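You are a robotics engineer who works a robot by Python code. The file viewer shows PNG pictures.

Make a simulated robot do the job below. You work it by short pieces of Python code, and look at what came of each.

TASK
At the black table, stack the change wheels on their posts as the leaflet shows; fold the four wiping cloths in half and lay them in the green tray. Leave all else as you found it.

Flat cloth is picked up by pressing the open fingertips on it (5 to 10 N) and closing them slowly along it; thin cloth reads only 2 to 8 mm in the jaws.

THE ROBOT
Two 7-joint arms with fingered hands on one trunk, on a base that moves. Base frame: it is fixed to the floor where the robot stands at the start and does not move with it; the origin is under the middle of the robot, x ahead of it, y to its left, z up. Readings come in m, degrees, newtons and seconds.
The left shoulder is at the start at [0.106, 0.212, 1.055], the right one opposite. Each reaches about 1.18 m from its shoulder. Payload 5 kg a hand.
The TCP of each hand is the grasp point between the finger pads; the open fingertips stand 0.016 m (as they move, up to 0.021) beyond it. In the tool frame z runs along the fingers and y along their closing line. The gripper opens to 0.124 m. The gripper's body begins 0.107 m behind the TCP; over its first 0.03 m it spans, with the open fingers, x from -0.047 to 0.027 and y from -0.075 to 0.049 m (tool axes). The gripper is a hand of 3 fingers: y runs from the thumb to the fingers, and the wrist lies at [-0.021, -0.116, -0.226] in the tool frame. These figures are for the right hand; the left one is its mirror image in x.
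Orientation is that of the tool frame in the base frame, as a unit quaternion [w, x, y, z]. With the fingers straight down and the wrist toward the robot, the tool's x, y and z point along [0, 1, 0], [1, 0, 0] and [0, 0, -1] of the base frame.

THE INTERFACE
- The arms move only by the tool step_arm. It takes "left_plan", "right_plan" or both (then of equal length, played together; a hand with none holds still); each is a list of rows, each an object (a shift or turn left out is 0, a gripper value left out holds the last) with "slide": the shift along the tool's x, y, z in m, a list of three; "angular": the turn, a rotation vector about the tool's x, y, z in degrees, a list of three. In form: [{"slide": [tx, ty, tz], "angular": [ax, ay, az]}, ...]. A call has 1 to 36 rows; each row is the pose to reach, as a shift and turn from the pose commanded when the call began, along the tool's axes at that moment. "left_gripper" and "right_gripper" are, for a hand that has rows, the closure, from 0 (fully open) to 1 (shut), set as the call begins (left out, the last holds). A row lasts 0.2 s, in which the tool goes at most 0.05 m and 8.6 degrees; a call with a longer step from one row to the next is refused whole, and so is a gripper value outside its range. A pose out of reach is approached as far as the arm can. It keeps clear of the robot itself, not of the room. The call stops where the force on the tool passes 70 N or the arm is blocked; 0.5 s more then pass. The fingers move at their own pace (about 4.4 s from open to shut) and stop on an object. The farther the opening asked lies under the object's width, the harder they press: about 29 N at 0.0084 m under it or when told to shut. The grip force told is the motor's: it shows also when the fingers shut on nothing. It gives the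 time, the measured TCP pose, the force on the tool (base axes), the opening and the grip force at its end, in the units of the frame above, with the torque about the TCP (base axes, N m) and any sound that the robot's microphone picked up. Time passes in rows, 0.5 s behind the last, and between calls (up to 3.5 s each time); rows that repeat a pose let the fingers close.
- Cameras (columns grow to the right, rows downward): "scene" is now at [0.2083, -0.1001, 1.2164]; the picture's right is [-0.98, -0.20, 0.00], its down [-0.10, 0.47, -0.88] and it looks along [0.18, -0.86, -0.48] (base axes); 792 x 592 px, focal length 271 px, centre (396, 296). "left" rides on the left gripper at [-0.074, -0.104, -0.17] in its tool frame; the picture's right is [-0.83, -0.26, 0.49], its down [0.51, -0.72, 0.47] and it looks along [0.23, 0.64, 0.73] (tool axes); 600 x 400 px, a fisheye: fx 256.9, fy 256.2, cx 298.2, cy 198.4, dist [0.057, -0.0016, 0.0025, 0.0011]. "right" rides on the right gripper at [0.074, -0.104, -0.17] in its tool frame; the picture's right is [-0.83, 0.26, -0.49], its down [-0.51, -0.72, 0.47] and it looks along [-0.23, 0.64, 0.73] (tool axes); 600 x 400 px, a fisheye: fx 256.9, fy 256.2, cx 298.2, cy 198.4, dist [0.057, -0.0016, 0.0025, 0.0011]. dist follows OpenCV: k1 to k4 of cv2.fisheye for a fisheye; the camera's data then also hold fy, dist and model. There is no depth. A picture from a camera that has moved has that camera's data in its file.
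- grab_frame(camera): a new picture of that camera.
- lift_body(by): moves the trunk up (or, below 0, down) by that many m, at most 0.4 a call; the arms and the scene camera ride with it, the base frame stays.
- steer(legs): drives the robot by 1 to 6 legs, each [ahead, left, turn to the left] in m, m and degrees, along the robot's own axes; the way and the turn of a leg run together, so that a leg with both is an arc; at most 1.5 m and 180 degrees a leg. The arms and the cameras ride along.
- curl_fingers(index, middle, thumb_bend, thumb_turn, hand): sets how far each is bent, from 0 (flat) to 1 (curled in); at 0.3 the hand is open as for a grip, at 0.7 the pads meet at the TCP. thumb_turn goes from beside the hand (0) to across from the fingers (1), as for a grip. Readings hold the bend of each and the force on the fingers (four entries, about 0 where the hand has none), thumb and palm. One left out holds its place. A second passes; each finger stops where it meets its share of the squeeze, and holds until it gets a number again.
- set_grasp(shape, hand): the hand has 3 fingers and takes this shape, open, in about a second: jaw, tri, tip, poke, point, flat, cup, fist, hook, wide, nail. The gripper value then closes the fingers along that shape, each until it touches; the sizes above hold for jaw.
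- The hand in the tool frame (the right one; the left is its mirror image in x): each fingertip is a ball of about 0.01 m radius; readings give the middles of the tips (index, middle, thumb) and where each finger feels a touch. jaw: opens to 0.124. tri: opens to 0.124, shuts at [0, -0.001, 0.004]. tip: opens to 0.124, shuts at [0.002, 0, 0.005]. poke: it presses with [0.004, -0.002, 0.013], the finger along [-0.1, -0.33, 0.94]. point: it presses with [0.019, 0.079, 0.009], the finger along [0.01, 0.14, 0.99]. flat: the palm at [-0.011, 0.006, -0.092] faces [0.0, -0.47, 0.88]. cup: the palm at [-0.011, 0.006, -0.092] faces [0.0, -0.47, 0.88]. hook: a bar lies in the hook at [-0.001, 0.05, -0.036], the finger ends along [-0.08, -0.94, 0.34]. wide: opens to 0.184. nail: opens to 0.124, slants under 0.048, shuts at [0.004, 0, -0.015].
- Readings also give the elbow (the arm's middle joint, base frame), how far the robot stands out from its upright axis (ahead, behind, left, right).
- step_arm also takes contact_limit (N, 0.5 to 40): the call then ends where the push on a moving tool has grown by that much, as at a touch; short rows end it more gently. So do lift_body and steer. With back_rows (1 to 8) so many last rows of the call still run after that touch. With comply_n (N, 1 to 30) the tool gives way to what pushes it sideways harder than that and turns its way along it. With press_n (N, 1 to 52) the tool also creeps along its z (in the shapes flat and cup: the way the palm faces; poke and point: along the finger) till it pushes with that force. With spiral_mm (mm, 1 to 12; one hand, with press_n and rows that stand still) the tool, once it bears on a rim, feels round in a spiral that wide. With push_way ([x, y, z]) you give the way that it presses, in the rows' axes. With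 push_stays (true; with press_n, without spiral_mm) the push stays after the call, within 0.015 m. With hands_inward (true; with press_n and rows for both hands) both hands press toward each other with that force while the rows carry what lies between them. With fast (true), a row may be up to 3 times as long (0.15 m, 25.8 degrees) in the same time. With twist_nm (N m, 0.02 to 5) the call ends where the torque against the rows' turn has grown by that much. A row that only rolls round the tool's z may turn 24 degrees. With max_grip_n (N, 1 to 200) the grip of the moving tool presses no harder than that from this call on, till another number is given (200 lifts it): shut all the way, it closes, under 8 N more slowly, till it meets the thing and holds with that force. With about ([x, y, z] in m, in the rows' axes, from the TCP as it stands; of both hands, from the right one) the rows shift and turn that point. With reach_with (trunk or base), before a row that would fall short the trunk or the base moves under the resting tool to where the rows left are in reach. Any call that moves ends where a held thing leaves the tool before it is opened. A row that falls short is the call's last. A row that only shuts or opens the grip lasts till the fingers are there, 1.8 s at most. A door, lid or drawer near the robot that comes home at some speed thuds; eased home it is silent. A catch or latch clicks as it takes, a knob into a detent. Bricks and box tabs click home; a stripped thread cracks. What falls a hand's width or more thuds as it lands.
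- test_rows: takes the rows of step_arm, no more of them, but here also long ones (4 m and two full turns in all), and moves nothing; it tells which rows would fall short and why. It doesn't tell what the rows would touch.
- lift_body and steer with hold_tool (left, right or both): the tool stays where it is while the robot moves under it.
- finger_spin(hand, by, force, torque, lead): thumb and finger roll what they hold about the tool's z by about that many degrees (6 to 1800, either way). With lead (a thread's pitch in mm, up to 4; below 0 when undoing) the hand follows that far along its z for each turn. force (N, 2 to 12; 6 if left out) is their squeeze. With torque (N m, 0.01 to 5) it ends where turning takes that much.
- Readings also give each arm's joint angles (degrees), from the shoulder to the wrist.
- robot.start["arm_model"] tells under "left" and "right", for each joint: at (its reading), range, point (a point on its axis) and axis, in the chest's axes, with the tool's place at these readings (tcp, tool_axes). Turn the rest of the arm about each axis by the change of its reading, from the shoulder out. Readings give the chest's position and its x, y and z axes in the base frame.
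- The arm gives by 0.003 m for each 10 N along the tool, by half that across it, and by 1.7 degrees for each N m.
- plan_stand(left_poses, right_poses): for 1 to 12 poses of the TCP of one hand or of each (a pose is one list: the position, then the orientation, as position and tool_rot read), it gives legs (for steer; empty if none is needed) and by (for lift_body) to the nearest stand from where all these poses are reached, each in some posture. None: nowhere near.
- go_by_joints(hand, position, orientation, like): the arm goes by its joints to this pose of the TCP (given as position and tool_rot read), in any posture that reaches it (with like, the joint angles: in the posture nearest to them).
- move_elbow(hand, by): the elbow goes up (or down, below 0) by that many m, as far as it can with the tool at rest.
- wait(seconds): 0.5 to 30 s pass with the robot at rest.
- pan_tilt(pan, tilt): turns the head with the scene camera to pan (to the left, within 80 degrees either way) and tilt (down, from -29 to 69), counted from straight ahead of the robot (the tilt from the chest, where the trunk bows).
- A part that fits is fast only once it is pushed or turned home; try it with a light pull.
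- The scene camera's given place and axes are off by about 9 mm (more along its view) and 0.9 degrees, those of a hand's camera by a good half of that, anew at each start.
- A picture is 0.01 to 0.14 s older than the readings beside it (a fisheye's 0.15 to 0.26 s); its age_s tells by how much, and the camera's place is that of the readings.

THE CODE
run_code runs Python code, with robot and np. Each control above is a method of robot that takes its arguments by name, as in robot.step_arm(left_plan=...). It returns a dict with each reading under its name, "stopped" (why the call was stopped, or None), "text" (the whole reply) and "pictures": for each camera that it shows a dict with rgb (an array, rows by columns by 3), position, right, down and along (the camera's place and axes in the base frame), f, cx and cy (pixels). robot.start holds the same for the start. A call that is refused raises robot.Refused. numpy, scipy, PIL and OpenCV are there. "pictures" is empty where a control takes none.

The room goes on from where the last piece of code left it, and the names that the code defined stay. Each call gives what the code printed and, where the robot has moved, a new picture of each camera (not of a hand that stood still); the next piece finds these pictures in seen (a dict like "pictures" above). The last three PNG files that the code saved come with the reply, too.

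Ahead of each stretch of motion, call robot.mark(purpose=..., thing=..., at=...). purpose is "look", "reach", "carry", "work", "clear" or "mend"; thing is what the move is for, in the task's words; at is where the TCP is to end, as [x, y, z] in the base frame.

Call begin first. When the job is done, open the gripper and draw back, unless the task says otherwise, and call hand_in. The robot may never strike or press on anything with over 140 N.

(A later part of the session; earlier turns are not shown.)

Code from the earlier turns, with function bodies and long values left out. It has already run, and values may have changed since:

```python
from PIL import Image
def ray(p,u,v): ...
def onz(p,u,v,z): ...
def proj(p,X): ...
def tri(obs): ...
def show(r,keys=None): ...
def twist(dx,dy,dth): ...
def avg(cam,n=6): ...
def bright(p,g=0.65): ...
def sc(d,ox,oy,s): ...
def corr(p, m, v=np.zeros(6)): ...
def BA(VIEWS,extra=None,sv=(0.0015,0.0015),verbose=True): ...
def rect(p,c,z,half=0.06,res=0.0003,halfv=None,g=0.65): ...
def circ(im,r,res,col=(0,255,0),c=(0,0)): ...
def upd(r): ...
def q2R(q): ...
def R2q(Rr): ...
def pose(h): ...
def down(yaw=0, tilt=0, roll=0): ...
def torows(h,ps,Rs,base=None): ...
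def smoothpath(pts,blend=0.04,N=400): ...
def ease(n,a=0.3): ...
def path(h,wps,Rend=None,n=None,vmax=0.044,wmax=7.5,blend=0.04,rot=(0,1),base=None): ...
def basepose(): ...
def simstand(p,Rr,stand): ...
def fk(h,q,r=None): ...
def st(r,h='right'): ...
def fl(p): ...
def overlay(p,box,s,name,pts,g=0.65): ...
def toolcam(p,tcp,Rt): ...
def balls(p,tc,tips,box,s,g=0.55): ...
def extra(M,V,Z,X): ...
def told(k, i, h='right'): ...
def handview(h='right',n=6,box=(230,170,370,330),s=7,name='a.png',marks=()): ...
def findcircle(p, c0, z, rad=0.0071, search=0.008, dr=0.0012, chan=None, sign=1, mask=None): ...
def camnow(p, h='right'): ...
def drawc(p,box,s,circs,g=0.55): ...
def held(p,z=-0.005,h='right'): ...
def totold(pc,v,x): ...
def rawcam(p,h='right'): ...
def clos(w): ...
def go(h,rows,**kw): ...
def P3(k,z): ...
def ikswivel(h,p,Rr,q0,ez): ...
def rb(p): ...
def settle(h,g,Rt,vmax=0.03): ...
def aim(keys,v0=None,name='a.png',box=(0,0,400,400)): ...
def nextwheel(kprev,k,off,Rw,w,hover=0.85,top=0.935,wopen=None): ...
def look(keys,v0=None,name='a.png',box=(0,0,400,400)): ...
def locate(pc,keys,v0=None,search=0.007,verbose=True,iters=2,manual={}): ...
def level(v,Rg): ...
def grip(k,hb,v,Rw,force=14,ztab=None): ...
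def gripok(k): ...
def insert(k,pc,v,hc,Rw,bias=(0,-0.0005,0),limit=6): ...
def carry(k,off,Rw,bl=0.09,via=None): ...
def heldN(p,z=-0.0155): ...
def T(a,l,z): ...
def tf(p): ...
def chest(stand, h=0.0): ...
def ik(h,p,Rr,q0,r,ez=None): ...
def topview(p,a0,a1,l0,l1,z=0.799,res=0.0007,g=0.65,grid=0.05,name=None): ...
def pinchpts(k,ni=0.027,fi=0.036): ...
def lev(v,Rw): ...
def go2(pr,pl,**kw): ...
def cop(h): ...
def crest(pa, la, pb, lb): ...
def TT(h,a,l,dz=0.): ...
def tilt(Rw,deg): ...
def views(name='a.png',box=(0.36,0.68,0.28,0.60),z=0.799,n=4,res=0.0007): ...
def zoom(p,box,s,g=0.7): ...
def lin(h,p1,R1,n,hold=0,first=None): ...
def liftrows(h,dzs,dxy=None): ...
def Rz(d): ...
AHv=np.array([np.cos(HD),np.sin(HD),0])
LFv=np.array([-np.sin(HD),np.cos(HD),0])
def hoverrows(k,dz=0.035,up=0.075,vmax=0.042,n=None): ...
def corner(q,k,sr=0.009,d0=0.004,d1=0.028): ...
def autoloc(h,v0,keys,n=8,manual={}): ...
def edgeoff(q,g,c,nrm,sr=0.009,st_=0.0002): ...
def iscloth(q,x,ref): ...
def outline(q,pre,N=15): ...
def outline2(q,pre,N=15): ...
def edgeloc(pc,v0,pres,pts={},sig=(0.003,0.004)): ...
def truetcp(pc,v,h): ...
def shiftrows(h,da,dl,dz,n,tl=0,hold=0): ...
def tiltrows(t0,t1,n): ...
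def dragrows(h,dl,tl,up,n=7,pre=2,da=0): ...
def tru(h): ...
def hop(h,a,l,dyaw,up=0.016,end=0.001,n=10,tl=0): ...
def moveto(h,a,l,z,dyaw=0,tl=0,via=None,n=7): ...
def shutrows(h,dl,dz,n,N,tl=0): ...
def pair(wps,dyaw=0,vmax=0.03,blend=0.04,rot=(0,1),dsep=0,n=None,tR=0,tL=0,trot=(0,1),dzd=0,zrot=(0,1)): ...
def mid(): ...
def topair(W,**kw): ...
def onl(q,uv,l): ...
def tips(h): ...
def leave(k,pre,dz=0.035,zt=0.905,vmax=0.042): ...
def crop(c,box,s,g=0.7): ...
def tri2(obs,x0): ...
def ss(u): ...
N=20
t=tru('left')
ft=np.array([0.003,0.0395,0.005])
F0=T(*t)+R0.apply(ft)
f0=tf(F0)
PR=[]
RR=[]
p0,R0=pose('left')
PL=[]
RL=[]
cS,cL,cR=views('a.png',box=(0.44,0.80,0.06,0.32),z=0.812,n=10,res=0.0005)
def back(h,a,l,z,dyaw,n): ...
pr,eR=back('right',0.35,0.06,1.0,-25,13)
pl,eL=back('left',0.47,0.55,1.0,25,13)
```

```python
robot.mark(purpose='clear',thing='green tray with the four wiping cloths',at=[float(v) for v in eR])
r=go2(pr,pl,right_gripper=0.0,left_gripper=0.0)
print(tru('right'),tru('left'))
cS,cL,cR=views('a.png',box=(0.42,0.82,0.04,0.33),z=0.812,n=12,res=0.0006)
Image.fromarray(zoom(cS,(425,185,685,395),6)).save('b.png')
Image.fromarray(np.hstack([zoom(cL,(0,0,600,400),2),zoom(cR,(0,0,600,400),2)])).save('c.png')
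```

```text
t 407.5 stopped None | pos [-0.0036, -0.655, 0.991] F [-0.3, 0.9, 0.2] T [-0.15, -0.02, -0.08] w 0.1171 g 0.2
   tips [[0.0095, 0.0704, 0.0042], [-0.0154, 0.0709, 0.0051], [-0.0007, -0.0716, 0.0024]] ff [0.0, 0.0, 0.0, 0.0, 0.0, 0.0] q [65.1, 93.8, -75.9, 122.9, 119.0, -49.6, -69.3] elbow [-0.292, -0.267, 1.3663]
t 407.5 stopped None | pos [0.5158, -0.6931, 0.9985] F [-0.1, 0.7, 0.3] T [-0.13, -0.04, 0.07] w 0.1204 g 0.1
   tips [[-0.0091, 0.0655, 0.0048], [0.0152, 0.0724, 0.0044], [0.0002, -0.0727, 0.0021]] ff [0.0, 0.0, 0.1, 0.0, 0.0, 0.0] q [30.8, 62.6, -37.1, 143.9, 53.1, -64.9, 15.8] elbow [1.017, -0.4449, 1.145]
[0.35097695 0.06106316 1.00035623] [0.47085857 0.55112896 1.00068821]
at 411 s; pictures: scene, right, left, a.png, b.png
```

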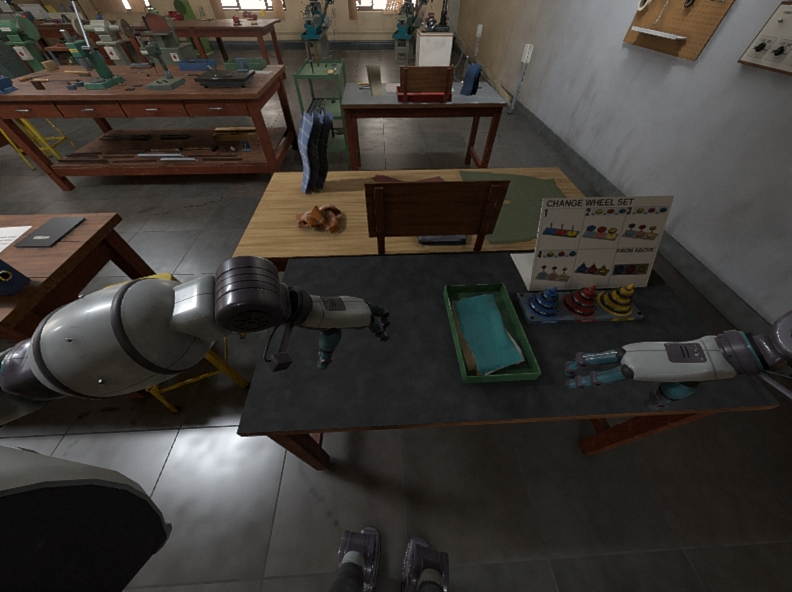

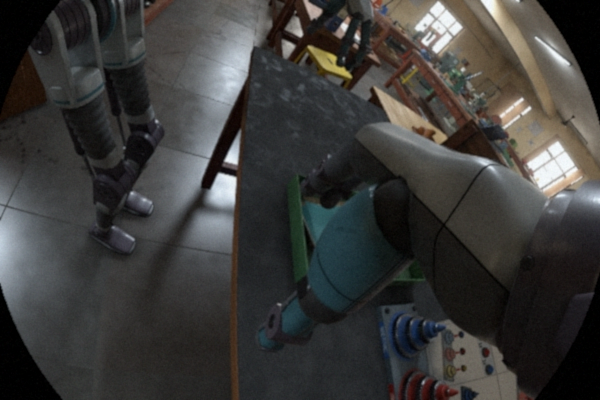

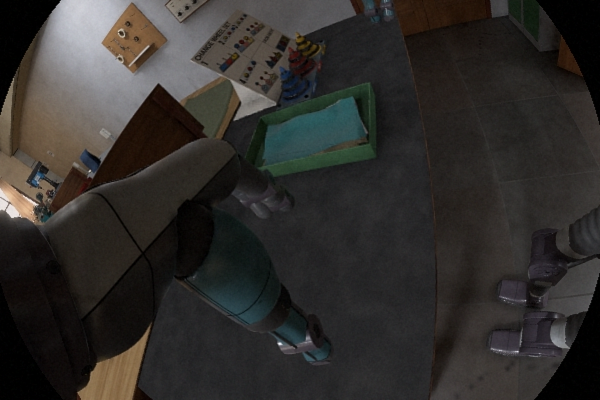

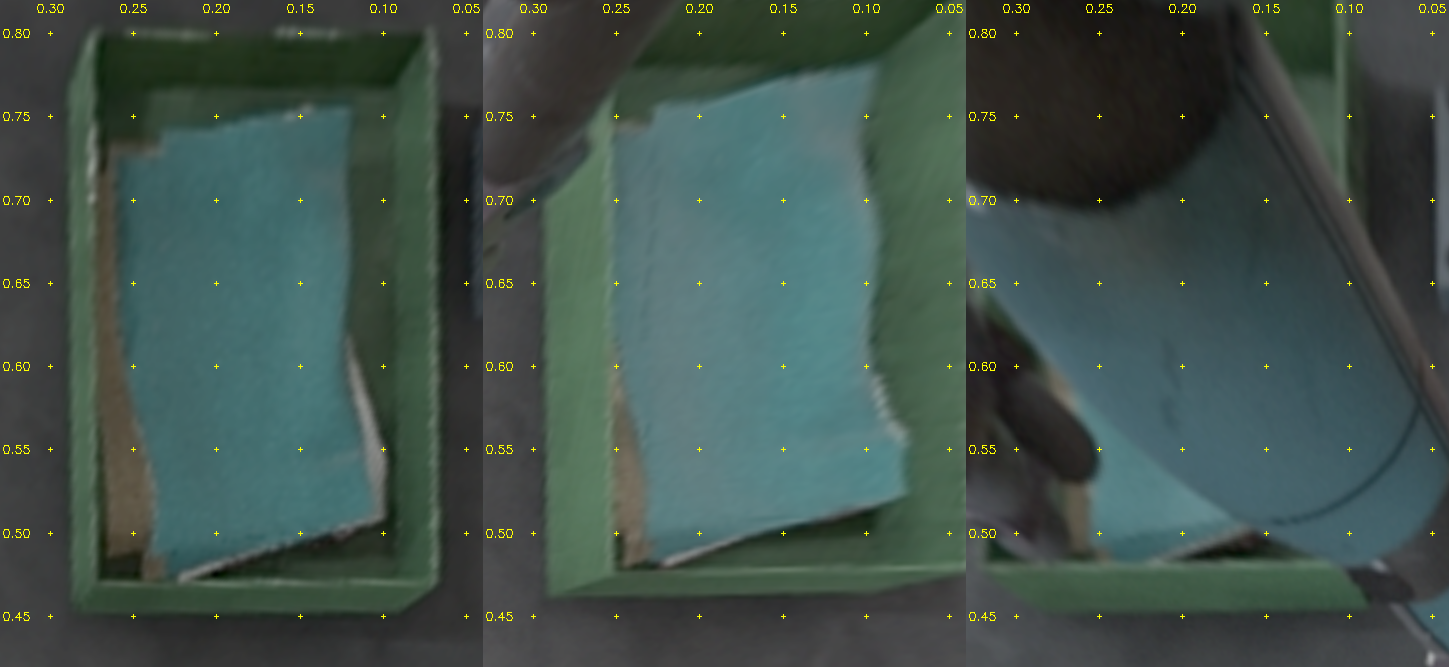

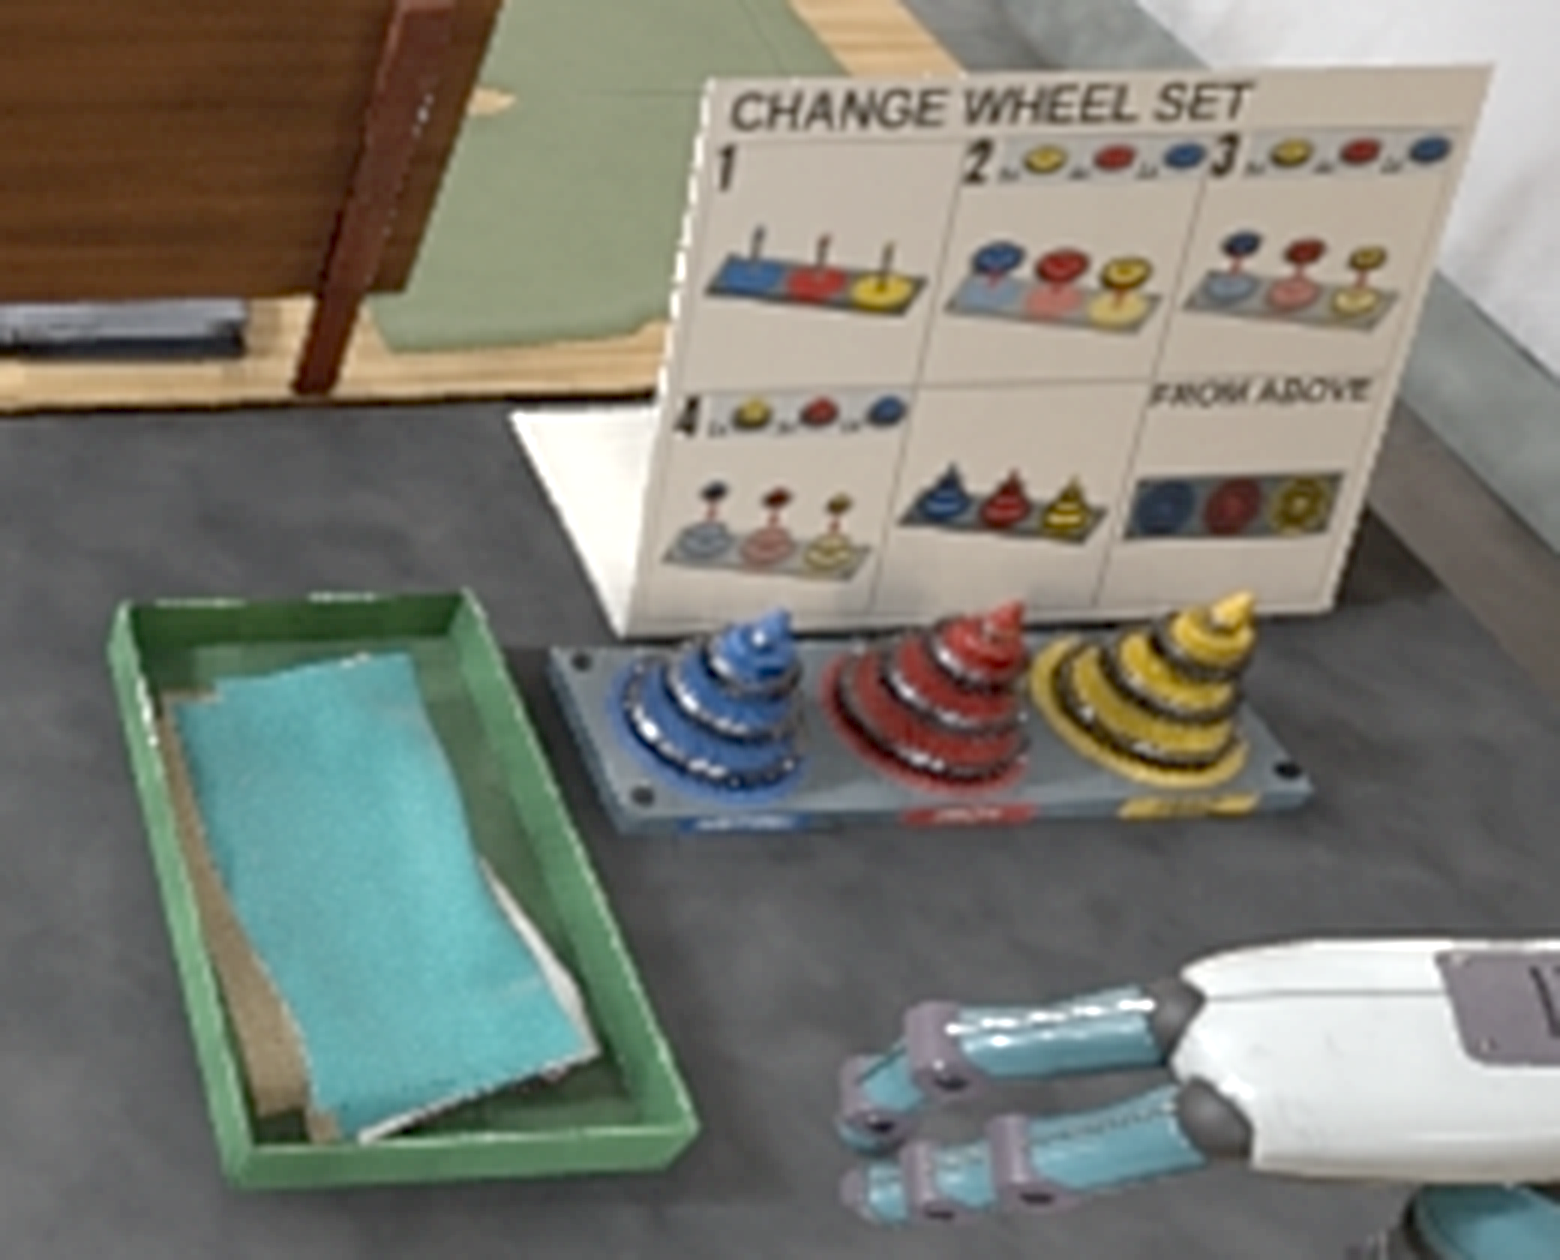

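Request:
hand_in()

```text
Handed in.
```

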